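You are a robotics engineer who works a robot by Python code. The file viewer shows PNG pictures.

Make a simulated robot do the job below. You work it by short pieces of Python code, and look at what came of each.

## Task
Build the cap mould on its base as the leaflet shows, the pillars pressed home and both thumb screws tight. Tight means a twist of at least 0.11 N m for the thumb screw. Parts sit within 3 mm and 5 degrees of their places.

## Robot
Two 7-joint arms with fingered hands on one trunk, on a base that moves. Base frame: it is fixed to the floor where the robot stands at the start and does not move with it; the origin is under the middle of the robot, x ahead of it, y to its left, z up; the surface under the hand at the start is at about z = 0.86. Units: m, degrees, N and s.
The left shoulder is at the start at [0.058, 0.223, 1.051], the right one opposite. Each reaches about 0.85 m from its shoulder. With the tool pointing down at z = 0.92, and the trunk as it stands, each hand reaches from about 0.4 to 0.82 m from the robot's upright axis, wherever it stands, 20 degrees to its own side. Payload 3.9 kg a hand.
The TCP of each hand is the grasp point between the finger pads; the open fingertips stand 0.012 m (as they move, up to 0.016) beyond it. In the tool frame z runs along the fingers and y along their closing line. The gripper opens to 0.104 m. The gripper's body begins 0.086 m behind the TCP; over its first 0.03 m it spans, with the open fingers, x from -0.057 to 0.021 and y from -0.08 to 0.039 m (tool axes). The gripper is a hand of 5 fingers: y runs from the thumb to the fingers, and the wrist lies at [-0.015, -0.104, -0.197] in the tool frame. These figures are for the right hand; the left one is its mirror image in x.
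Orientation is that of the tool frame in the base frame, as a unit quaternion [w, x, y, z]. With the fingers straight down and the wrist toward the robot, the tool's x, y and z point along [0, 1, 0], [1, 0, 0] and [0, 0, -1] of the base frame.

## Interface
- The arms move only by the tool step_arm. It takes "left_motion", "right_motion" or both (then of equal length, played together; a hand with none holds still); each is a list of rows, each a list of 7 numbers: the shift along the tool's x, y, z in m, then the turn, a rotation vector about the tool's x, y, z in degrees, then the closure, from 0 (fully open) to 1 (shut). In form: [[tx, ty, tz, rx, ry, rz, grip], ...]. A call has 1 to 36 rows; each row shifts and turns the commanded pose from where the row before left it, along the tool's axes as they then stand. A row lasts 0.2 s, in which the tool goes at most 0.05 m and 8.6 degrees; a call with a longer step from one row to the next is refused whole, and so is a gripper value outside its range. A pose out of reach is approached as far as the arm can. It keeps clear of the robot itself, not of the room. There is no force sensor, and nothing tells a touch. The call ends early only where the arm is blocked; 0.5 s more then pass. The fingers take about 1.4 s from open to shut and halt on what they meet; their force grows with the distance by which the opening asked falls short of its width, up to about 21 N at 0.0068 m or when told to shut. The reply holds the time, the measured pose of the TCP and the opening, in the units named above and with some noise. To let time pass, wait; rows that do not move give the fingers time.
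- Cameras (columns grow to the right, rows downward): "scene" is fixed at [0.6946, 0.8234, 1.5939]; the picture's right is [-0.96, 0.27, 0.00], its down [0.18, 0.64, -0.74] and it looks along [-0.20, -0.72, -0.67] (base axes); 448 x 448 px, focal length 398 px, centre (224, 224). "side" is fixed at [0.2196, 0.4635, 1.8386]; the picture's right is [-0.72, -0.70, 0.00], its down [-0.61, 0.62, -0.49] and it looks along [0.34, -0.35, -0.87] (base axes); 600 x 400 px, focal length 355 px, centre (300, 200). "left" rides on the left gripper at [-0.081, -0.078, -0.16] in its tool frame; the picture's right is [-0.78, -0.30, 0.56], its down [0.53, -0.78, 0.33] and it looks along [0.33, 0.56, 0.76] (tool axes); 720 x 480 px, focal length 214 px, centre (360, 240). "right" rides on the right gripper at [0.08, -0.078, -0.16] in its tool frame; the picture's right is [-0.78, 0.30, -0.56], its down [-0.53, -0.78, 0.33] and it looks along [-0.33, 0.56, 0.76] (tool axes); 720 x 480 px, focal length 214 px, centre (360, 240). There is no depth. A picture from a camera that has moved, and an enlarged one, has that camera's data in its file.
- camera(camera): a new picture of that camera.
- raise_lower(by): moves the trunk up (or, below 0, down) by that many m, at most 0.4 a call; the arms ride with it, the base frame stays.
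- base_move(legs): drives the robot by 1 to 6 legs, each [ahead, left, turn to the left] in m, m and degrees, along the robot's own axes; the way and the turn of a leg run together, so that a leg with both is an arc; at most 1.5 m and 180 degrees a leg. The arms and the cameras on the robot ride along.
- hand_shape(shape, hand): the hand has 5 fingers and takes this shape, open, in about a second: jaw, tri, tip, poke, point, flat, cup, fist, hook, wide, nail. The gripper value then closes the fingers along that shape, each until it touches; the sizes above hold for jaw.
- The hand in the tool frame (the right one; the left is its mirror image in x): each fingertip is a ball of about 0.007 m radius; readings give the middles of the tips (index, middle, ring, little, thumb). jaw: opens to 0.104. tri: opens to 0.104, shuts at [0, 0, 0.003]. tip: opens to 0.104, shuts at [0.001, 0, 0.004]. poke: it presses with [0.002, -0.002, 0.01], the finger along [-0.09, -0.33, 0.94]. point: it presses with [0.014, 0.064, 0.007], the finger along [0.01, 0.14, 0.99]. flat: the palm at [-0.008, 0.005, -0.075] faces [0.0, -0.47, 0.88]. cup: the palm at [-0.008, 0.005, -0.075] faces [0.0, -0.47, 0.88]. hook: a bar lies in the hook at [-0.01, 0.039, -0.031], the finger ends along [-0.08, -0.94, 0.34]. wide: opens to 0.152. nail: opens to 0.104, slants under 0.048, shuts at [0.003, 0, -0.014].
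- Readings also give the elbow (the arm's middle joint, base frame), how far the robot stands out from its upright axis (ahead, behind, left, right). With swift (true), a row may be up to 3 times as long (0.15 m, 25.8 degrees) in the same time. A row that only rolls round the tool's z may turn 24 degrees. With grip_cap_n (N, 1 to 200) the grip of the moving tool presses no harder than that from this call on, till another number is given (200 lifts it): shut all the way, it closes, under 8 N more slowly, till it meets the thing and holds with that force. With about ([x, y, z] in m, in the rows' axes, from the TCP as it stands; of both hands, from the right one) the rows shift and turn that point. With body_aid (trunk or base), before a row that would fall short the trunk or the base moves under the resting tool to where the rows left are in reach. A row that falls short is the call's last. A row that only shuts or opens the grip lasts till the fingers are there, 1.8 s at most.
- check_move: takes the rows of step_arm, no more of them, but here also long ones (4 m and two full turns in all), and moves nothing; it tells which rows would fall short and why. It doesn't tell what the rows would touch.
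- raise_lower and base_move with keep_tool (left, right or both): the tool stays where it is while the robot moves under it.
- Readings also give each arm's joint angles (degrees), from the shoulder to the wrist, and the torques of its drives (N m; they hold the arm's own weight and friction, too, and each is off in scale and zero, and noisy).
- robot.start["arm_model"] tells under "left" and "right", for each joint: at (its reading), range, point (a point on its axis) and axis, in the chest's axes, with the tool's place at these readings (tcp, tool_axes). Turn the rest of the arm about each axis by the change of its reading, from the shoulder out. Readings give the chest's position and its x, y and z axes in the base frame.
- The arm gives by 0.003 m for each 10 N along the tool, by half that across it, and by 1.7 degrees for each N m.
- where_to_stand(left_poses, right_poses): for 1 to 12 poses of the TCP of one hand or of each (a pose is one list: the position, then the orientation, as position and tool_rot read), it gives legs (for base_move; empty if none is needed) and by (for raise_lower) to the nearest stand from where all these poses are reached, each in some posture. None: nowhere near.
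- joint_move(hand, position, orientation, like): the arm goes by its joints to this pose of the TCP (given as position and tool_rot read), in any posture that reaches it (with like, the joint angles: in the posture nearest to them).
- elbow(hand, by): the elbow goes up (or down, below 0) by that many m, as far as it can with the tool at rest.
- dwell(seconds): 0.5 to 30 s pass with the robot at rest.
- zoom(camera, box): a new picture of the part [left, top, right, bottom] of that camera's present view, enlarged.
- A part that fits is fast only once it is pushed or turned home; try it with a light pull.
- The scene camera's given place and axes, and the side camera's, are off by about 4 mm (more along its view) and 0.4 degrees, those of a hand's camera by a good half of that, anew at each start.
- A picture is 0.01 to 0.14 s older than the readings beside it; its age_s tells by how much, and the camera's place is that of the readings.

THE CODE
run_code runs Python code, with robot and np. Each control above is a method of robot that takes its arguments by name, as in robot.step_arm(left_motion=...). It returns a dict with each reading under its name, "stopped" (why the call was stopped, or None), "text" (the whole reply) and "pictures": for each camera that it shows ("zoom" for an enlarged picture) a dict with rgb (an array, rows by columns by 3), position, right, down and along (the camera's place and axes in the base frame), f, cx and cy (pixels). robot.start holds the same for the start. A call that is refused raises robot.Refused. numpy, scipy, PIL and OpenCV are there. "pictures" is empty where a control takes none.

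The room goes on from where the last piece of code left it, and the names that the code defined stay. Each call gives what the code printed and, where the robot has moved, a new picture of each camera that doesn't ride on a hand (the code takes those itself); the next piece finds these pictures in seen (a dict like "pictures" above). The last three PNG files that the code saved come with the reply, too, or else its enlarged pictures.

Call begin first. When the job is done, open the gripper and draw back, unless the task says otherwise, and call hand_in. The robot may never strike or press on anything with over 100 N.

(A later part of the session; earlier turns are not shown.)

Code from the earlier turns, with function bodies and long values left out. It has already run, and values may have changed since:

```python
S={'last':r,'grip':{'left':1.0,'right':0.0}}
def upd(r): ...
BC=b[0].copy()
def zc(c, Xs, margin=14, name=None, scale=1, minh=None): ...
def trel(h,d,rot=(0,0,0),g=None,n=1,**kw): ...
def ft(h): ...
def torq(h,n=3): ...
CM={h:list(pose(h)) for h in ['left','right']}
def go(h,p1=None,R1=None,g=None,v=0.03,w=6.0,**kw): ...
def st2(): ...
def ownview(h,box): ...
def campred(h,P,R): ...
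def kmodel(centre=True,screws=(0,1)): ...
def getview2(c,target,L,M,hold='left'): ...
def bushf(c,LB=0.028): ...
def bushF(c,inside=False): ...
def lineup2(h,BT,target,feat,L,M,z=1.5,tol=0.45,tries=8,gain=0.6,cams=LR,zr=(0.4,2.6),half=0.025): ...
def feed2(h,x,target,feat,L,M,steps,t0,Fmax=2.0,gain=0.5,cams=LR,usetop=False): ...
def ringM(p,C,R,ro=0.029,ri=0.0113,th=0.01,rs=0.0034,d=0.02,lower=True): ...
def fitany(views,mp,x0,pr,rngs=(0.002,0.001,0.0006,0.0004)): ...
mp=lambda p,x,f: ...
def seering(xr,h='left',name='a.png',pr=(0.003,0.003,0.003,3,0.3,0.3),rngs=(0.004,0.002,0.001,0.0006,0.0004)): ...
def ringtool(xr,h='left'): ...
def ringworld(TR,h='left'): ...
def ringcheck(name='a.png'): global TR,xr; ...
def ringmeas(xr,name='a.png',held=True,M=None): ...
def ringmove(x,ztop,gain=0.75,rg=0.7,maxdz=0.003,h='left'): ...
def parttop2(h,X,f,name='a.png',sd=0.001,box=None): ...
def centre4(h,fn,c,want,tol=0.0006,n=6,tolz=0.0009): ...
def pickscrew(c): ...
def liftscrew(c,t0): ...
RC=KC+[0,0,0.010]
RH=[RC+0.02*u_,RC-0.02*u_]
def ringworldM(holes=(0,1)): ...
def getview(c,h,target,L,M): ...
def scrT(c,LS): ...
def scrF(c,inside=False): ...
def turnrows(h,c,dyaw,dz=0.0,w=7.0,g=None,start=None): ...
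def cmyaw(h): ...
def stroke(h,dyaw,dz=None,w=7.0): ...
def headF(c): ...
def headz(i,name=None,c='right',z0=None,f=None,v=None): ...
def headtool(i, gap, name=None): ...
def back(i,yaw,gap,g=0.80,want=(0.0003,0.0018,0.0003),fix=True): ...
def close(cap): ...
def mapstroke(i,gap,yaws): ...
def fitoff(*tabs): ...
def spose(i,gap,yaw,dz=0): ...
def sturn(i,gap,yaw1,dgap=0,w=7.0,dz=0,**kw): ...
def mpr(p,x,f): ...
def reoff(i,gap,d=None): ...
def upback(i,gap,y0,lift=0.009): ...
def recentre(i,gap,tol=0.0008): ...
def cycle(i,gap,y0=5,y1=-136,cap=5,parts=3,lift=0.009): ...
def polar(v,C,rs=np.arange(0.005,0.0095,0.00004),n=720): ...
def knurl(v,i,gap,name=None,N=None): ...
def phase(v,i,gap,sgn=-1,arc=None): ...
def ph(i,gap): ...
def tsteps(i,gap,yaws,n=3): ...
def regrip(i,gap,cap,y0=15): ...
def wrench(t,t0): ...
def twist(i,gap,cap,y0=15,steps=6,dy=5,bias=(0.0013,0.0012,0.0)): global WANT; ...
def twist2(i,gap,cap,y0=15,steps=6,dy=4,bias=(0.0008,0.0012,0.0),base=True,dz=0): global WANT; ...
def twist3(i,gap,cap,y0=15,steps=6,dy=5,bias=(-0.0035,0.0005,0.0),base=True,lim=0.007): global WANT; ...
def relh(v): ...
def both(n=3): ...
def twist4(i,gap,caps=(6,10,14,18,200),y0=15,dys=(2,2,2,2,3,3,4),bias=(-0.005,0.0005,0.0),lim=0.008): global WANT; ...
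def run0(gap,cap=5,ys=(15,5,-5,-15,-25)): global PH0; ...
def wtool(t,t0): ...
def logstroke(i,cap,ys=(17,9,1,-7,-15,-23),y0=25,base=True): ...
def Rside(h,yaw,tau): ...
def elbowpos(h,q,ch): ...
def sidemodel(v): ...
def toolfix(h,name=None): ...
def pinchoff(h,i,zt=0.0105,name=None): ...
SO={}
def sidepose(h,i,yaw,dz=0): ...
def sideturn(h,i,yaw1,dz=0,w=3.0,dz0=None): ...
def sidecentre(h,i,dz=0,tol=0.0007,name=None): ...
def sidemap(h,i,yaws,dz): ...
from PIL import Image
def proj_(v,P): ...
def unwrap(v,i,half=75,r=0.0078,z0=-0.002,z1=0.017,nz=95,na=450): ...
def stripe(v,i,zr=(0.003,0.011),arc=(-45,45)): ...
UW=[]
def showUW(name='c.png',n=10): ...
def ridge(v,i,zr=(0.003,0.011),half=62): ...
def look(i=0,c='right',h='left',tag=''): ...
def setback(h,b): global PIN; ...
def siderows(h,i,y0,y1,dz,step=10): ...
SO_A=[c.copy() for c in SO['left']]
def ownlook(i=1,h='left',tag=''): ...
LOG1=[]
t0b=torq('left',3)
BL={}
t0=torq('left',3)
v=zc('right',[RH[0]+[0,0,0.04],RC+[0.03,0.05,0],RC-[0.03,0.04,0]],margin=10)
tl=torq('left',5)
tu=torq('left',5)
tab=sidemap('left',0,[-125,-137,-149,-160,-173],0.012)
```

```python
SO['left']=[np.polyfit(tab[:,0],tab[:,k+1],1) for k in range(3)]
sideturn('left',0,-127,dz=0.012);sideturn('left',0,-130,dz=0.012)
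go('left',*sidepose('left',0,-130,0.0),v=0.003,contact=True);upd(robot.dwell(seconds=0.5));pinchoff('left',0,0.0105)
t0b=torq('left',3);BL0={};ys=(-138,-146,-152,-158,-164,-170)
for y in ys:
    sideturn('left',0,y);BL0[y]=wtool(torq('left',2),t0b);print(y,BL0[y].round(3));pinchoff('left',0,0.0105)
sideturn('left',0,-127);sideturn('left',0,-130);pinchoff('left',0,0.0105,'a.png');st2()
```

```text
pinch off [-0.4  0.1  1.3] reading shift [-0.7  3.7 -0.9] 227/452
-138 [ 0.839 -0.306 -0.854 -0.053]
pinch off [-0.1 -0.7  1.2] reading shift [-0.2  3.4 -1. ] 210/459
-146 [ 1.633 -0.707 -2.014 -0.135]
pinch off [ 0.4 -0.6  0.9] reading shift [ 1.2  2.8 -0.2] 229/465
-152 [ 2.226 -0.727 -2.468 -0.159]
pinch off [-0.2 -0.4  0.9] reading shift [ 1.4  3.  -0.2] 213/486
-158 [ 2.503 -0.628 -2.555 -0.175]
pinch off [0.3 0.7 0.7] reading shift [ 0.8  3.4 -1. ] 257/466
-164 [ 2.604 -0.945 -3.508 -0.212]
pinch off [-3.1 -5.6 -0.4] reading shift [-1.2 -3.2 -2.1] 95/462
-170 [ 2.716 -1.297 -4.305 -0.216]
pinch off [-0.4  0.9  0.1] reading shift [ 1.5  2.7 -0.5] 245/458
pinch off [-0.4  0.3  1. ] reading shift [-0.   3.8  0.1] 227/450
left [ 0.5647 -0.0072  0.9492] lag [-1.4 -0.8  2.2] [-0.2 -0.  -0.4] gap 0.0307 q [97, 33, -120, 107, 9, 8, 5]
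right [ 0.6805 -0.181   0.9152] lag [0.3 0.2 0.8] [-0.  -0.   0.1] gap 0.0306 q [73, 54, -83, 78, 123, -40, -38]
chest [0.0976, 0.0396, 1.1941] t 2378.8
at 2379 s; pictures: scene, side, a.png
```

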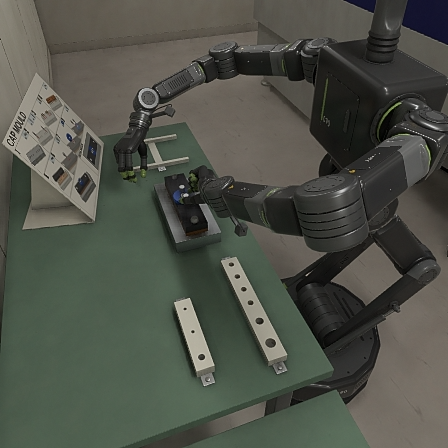

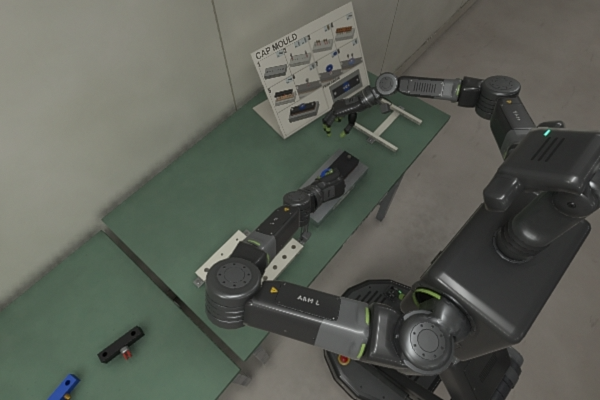

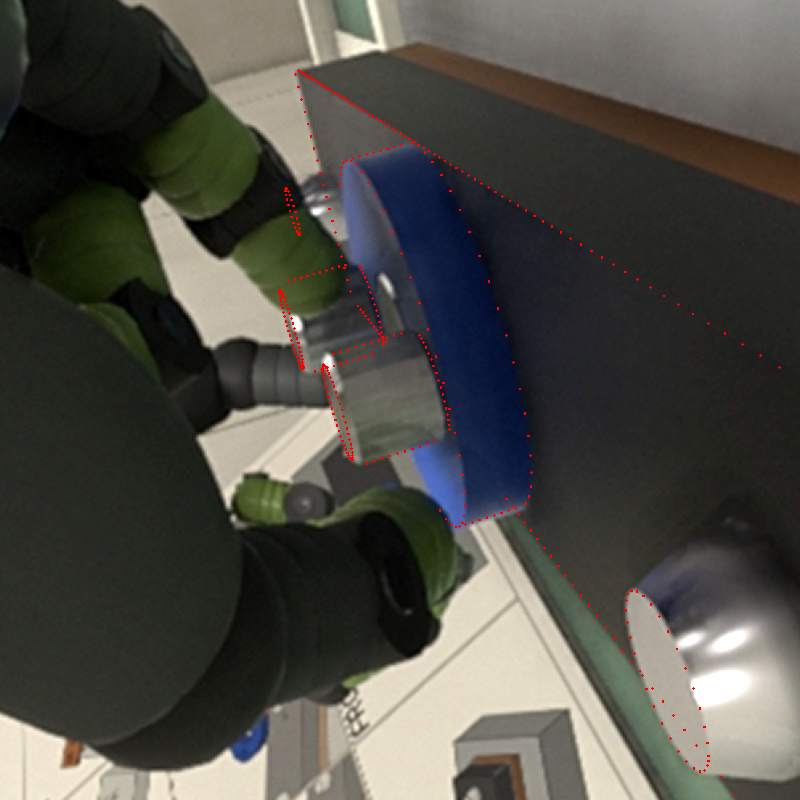

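```python
SO['left'][2][-1]-=0.001
go('left',*sidepose('left',0,-130,0.0),v=0.002,contact=True);upd(robot.dwell(seconds=0.5));pinchoff('left',0,0.0105)
UW.clear();look();t0=torq('left',3)
print(close(6));ft('left');print(close(200));ft('left');look();print(wtool(torq('left',2),t0).round(3))
for y in ys:
    sideturn('left',0,y);W=wtool(torq('left',2),t0)-BL0[y];print(y,W.round(3));ft('left');look()
    if S['last']['left_finger_gap']<0.006 or np.linalg.norm(W[:3])>7 or W[3]>0.25:break
showUW()
v=zc('right',[RH[0]+[0,0,0.04],RC+[0.03,0.05,0],RC-[0.03,0.03,0]],margin=10)
Image.fromarray(v['rgb']).save('b.png')
tl=torq('left',5)
trel('left',[0,0,0],g=0.72,contact=True);upd(robot.dwell(seconds=0.5));tu=torq('left',5)
print((tl-tu).round(3));print(wtool(tl,tu).round(3));look(0);look(1)
```

```text
pinch off [-0.4  0.6  0.8] reading shift [-0.1  4.   0. ] 222/449
 ridge (5.0, 0.32, 123)
0.0111
gap 0.0111 [[-0.7, 11.1, 3.8], [8.1, -3.1, -57.1], [0.4, -14.8, 2.5]] t 2383.6
0.0078
gap 0.0078 [[-1.3, 9.8, 3.2], [7.8, -2.8, -58.2], [1.0, -14.0, 3.4]] t 2385.1
 ridge (5.2, 0.64, 61)
[-1.856 -0.857  0.583 -0.025]
-138 [-3.884 -0.176  0.207  0.025]
gap 0.0078 [[-1.3, 9.8, 3.2], [8.4, -2.4, -58.2], [0.3, -12.5, 1.3]] t 2388.4
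 ridge (6.7, 0.55, 68)
-146 [-4.392  2.162  1.04   0.097]
gap 0.0078 [[-1.7, 10.7, 4.9], [8.4, -2.4, -58.2], [-0.5, -12.7, 2.0]] t 2390.7
 ridge (7.0, 0.57, 74)
-152 [-4.066  1.605  0.504  0.173]
gap 0.0085 [[-1.0, 11.4, 5.1], [8.4, -2.4, -58.2], [-0.8, -11.4, 1.6]] t 2392.7
 ridge (5.8, 0.69, 78)
-158 [-1.155  0.552  2.87   0.163]
gap 0.0095 [[0.2, 10.1, 4.1], [8.4, -2.4, -58.2], [0.3, -12.7, 2.8]] t 2394.7
 ridge (3.1, 0.78, 101)
-164 [-1.558 -0.238  3.8    0.188]
gap 0.0095 [[0.2, 10.1, 4.1], [8.4, -2.4, -58.2], [0.3, -12.7, 2.8]] t 2396.7
 ridge (3.1, 0.72, 103)
-170 [ 1.342 -0.13   6.228  0.132]
gap 0.0096 [[-1.8, 7.2, 3.1], [7.7, -2.6, -57.6], [0.8, -13.4, 2.1]] t 2398.7
 ridge (2.7, 0.77, 123)
[-0.744 -1.992  0.678  0.35   0.224 -0.67  -0.128]
[ 1.056 -0.31   6.35   0.064]
 ridge (3.0, 0.72, 123)
 ridge (15.4, 0.63, 123)
at 2406 s; pictures: scene, side, c.png, b.png
```

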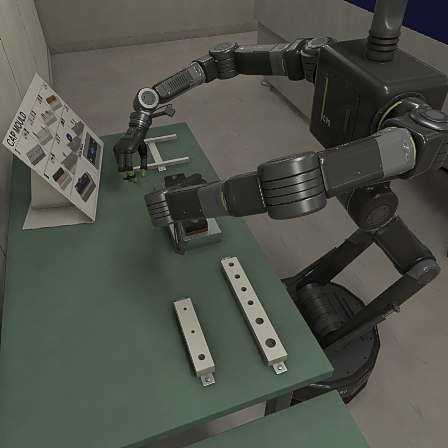

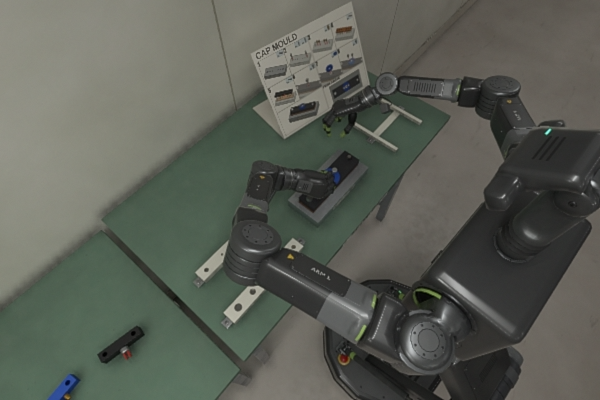

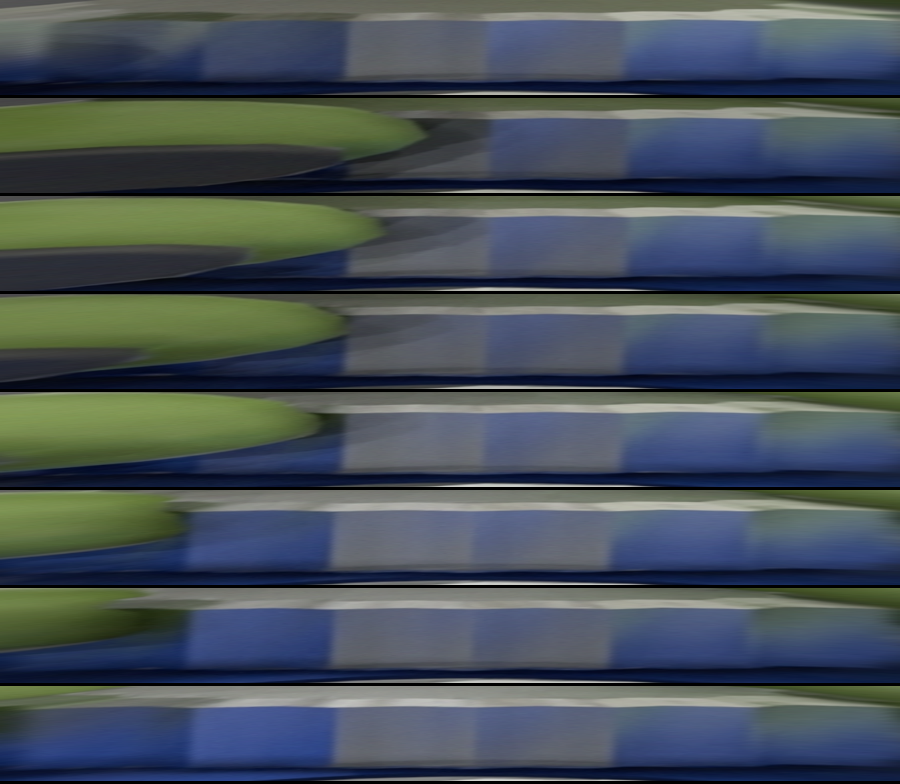

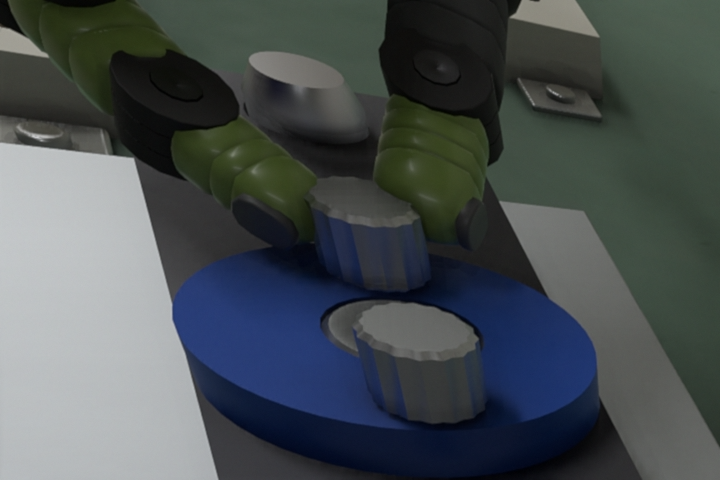

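```python
p,R=CM['left'];go('left',p+[0,0,0.03],R,v=0.006,contact=True)
p,R=CM['left'];r=go('left',p+[-0.02,0.10,0.05],R,v=0.02);print(r.get('stopped'));st2()
v=zc('right',[BC+[0.06,0.13,0],BC+[-0.06,-0.13,-0.03],BC+[0.06,-0.13,-0.03],BC+[-0.06,0.13,0.05]],margin=6);Image.fromarray(v['rgb']).save('a.png')
v=zc('left',[BC+[0.06,0.13,-0.03],BC+[-0.06,-0.13,0],BC+[0.06,-0.13,0.05],BC+[-0.06,0.13,-0.03]],margin=6);Image.fromarray(v['rgb']).save('b.png')
v=robot.zoom(camera='side',box=[245,0,385,140])['pictures']['zoom'];Image.fromarray(v['rgb']).resize((v['rgb'].shape[1]*3//2,v['rgb'].shape[0]*3//2),Image.LANCZOS).save('c.png')
```

```text
None
left [0.5485 0.0963 1.027 ] lag [1.1 0.1 1.1] [-0.2  0.2 -0.1] gap 0.0322 q [108, 36, -126, 85, -4, 72, 3]
right [ 0.6805 -0.1809  0.9142] lag [ 0.3  0.3 -0.2] [-0.  -0.   0.1] gap 0.0306 q [72, 54, -83, 78, 123, -40, -38]
chest [0.0971, 0.0377, 1.1982] t 2409.3
at 2409 s; pictures: scene, side, a.png, b.png, c.png
```

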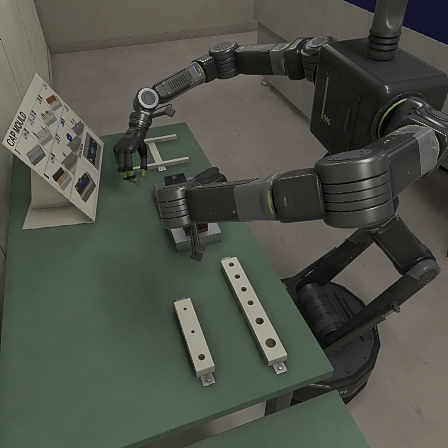

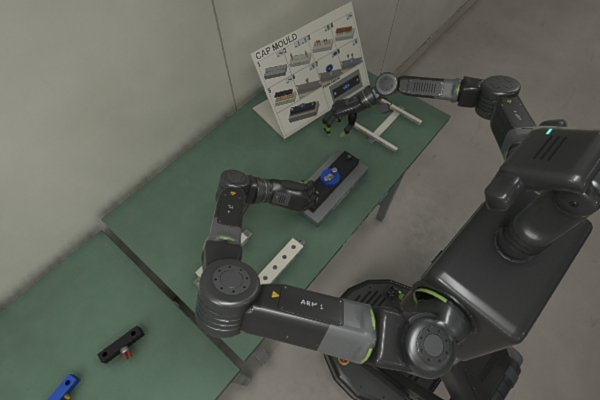

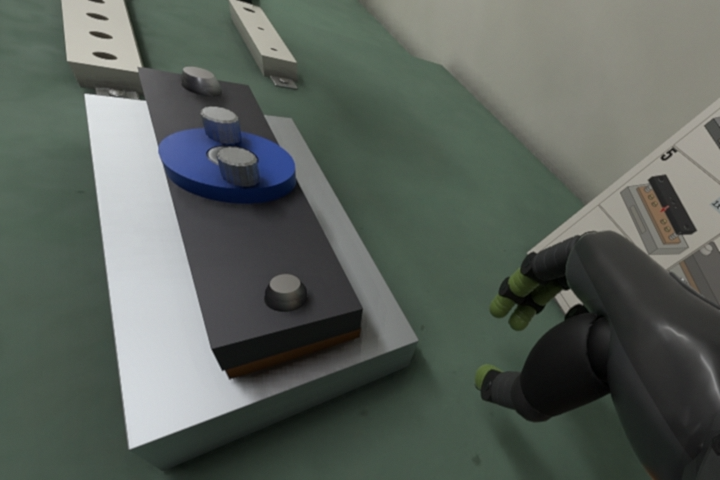

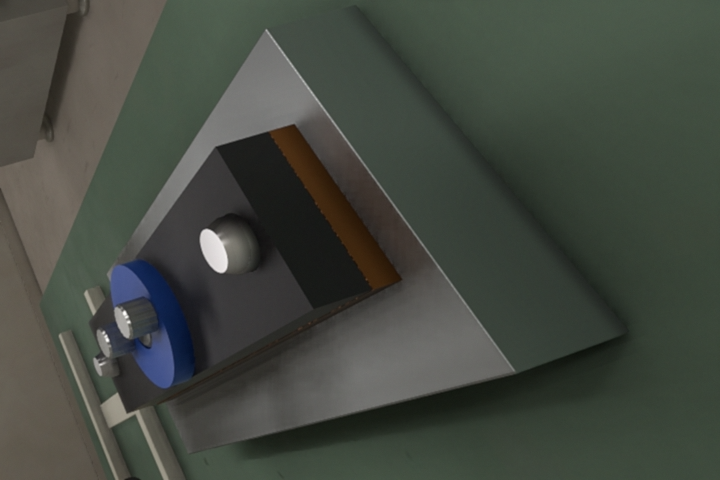

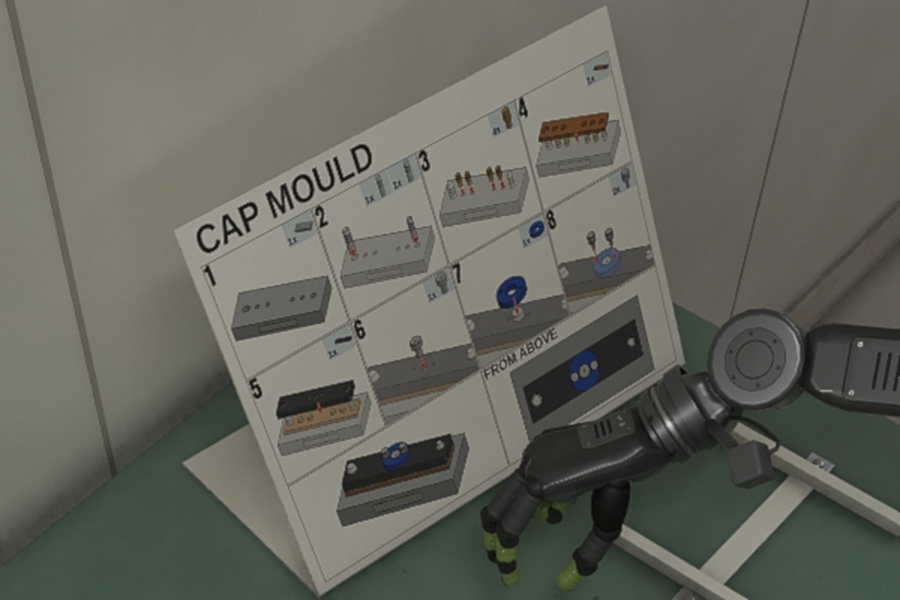

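```python
p,R=CM['right'];r=go('right',p+[-0.03,0,0.07],R,v=0.015);print(r.get('stopped'))
p,R=CM['right'];r=go('right',p+[-0.10,-0.08,0.07],R,v=0.02);print(r.get('stopped'))
p,R=CM['left'];r=go('left',p+[-0.04,0.12,0.06],R,v=0.02);print(r.get('stopped'))
trel('left',[0,0,0],g=0.0);trel('right',[0,0,0],g=0.0);upd(robot.dwell(seconds=3));st2()
v=zc('scene',[BC+[0.07,0.14,-0.03],BC+[-0.07,-0.14,0.05],BC+[0.07,-0.14,0.05],BC+[-0.07,0.14,-0.03]],margin=6);Image.fromarray(v['rgb']).save('a.png')
v=zc('side',[BC+[0.07,0.14,-0.03],BC+[-0.07,-0.14,0.05],BC+[0.07,-0.14,0.05],BC+[-0.07,0.14,-0.03]],margin=6);Image.fromarray(v['rgb']).save('b.png')
a=robot.start['pictures']['scene']['rgb'];b=robot.camera(camera='scene')['pictures']['scene']['rgb']
a2=robot.start['pictures']['side']['rgb'];b2=robot.camera(camera='side')['pictures']['side']['rgb']
W=Image.new('RGB',(1200,848));W.paste(Image.fromarray(a),(0,0));W.paste(Image.fromarray(b),(600,0));W.paste(Image.fromarray(a2),(0,448));W.paste(Image.fromarray(b2),(600,448));W.save('c.png')
```

```text
None
None
None
left [0.5074 0.2168 1.0879] lag [0.  0.3 1.2] [-0.1  0.  -0. ] gap 0.0973 q [114, 56, -122, 92, -13, 86, 9]
right [ 0.5491 -0.2599  1.0554] lag [-0.7  0.7  0.6] [-0. -0.  0.] gap 0.1035 q [83, 82, -80, 105, 125, -51, -29]
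chest [0.0942, 0.0373, 1.2043] t 2425.7
at 2427 s; pictures: scene, side, a.png, b.png, c.png
```

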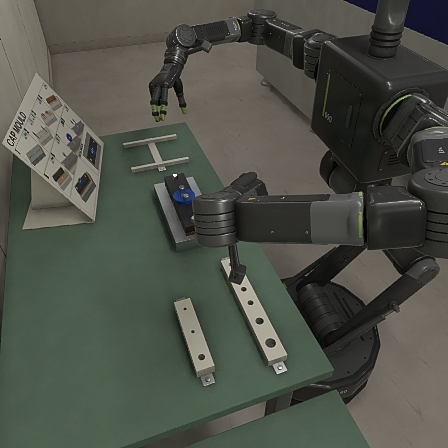

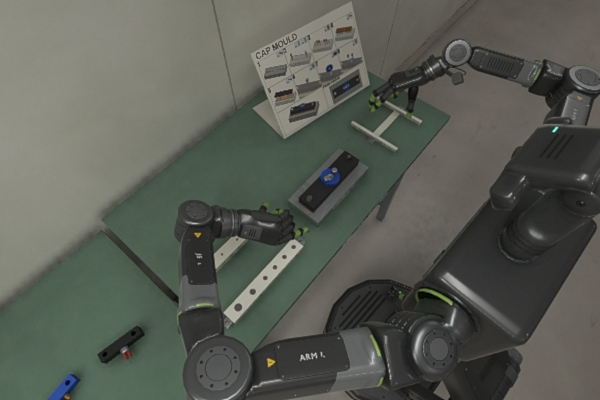

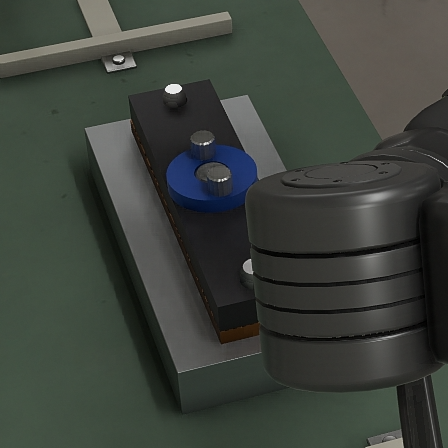

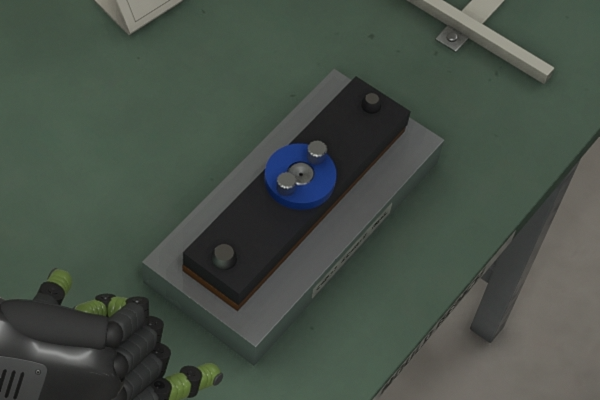

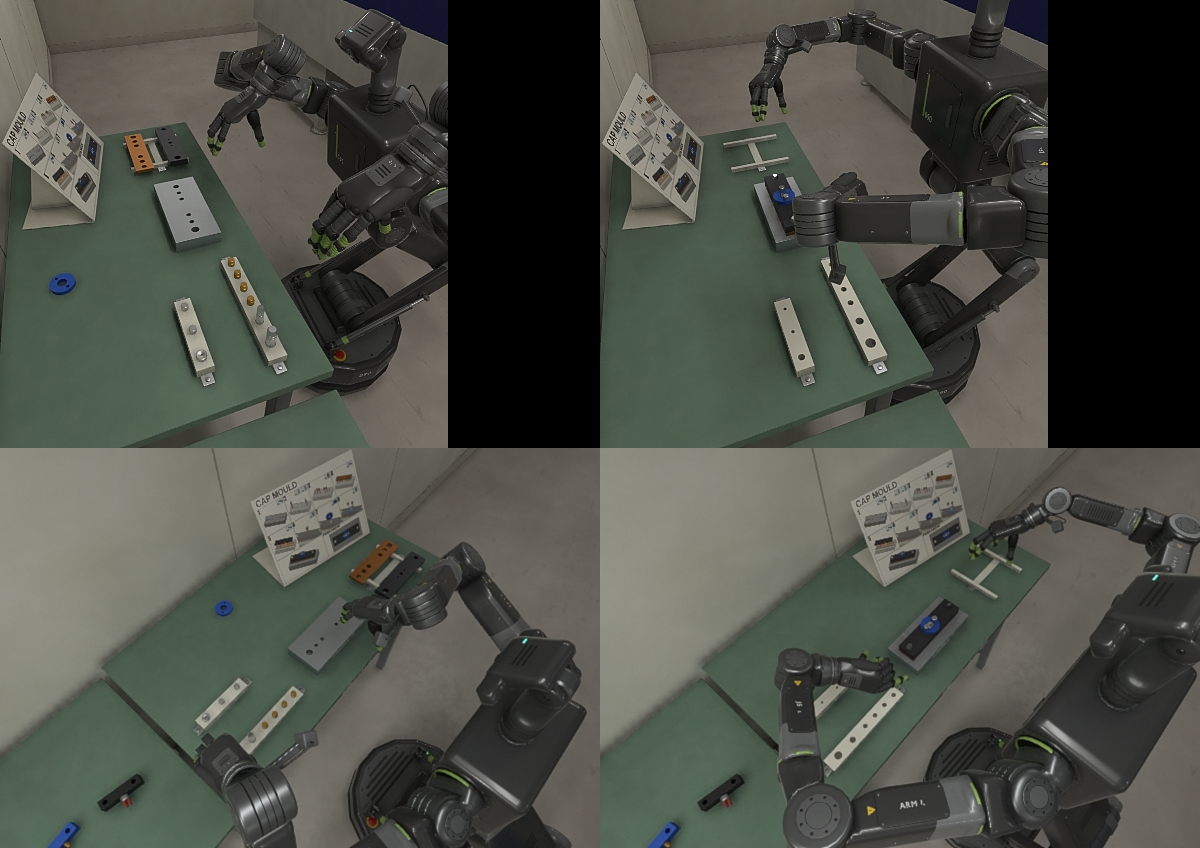

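Request:
hand_in()

```text
Handed in.
```

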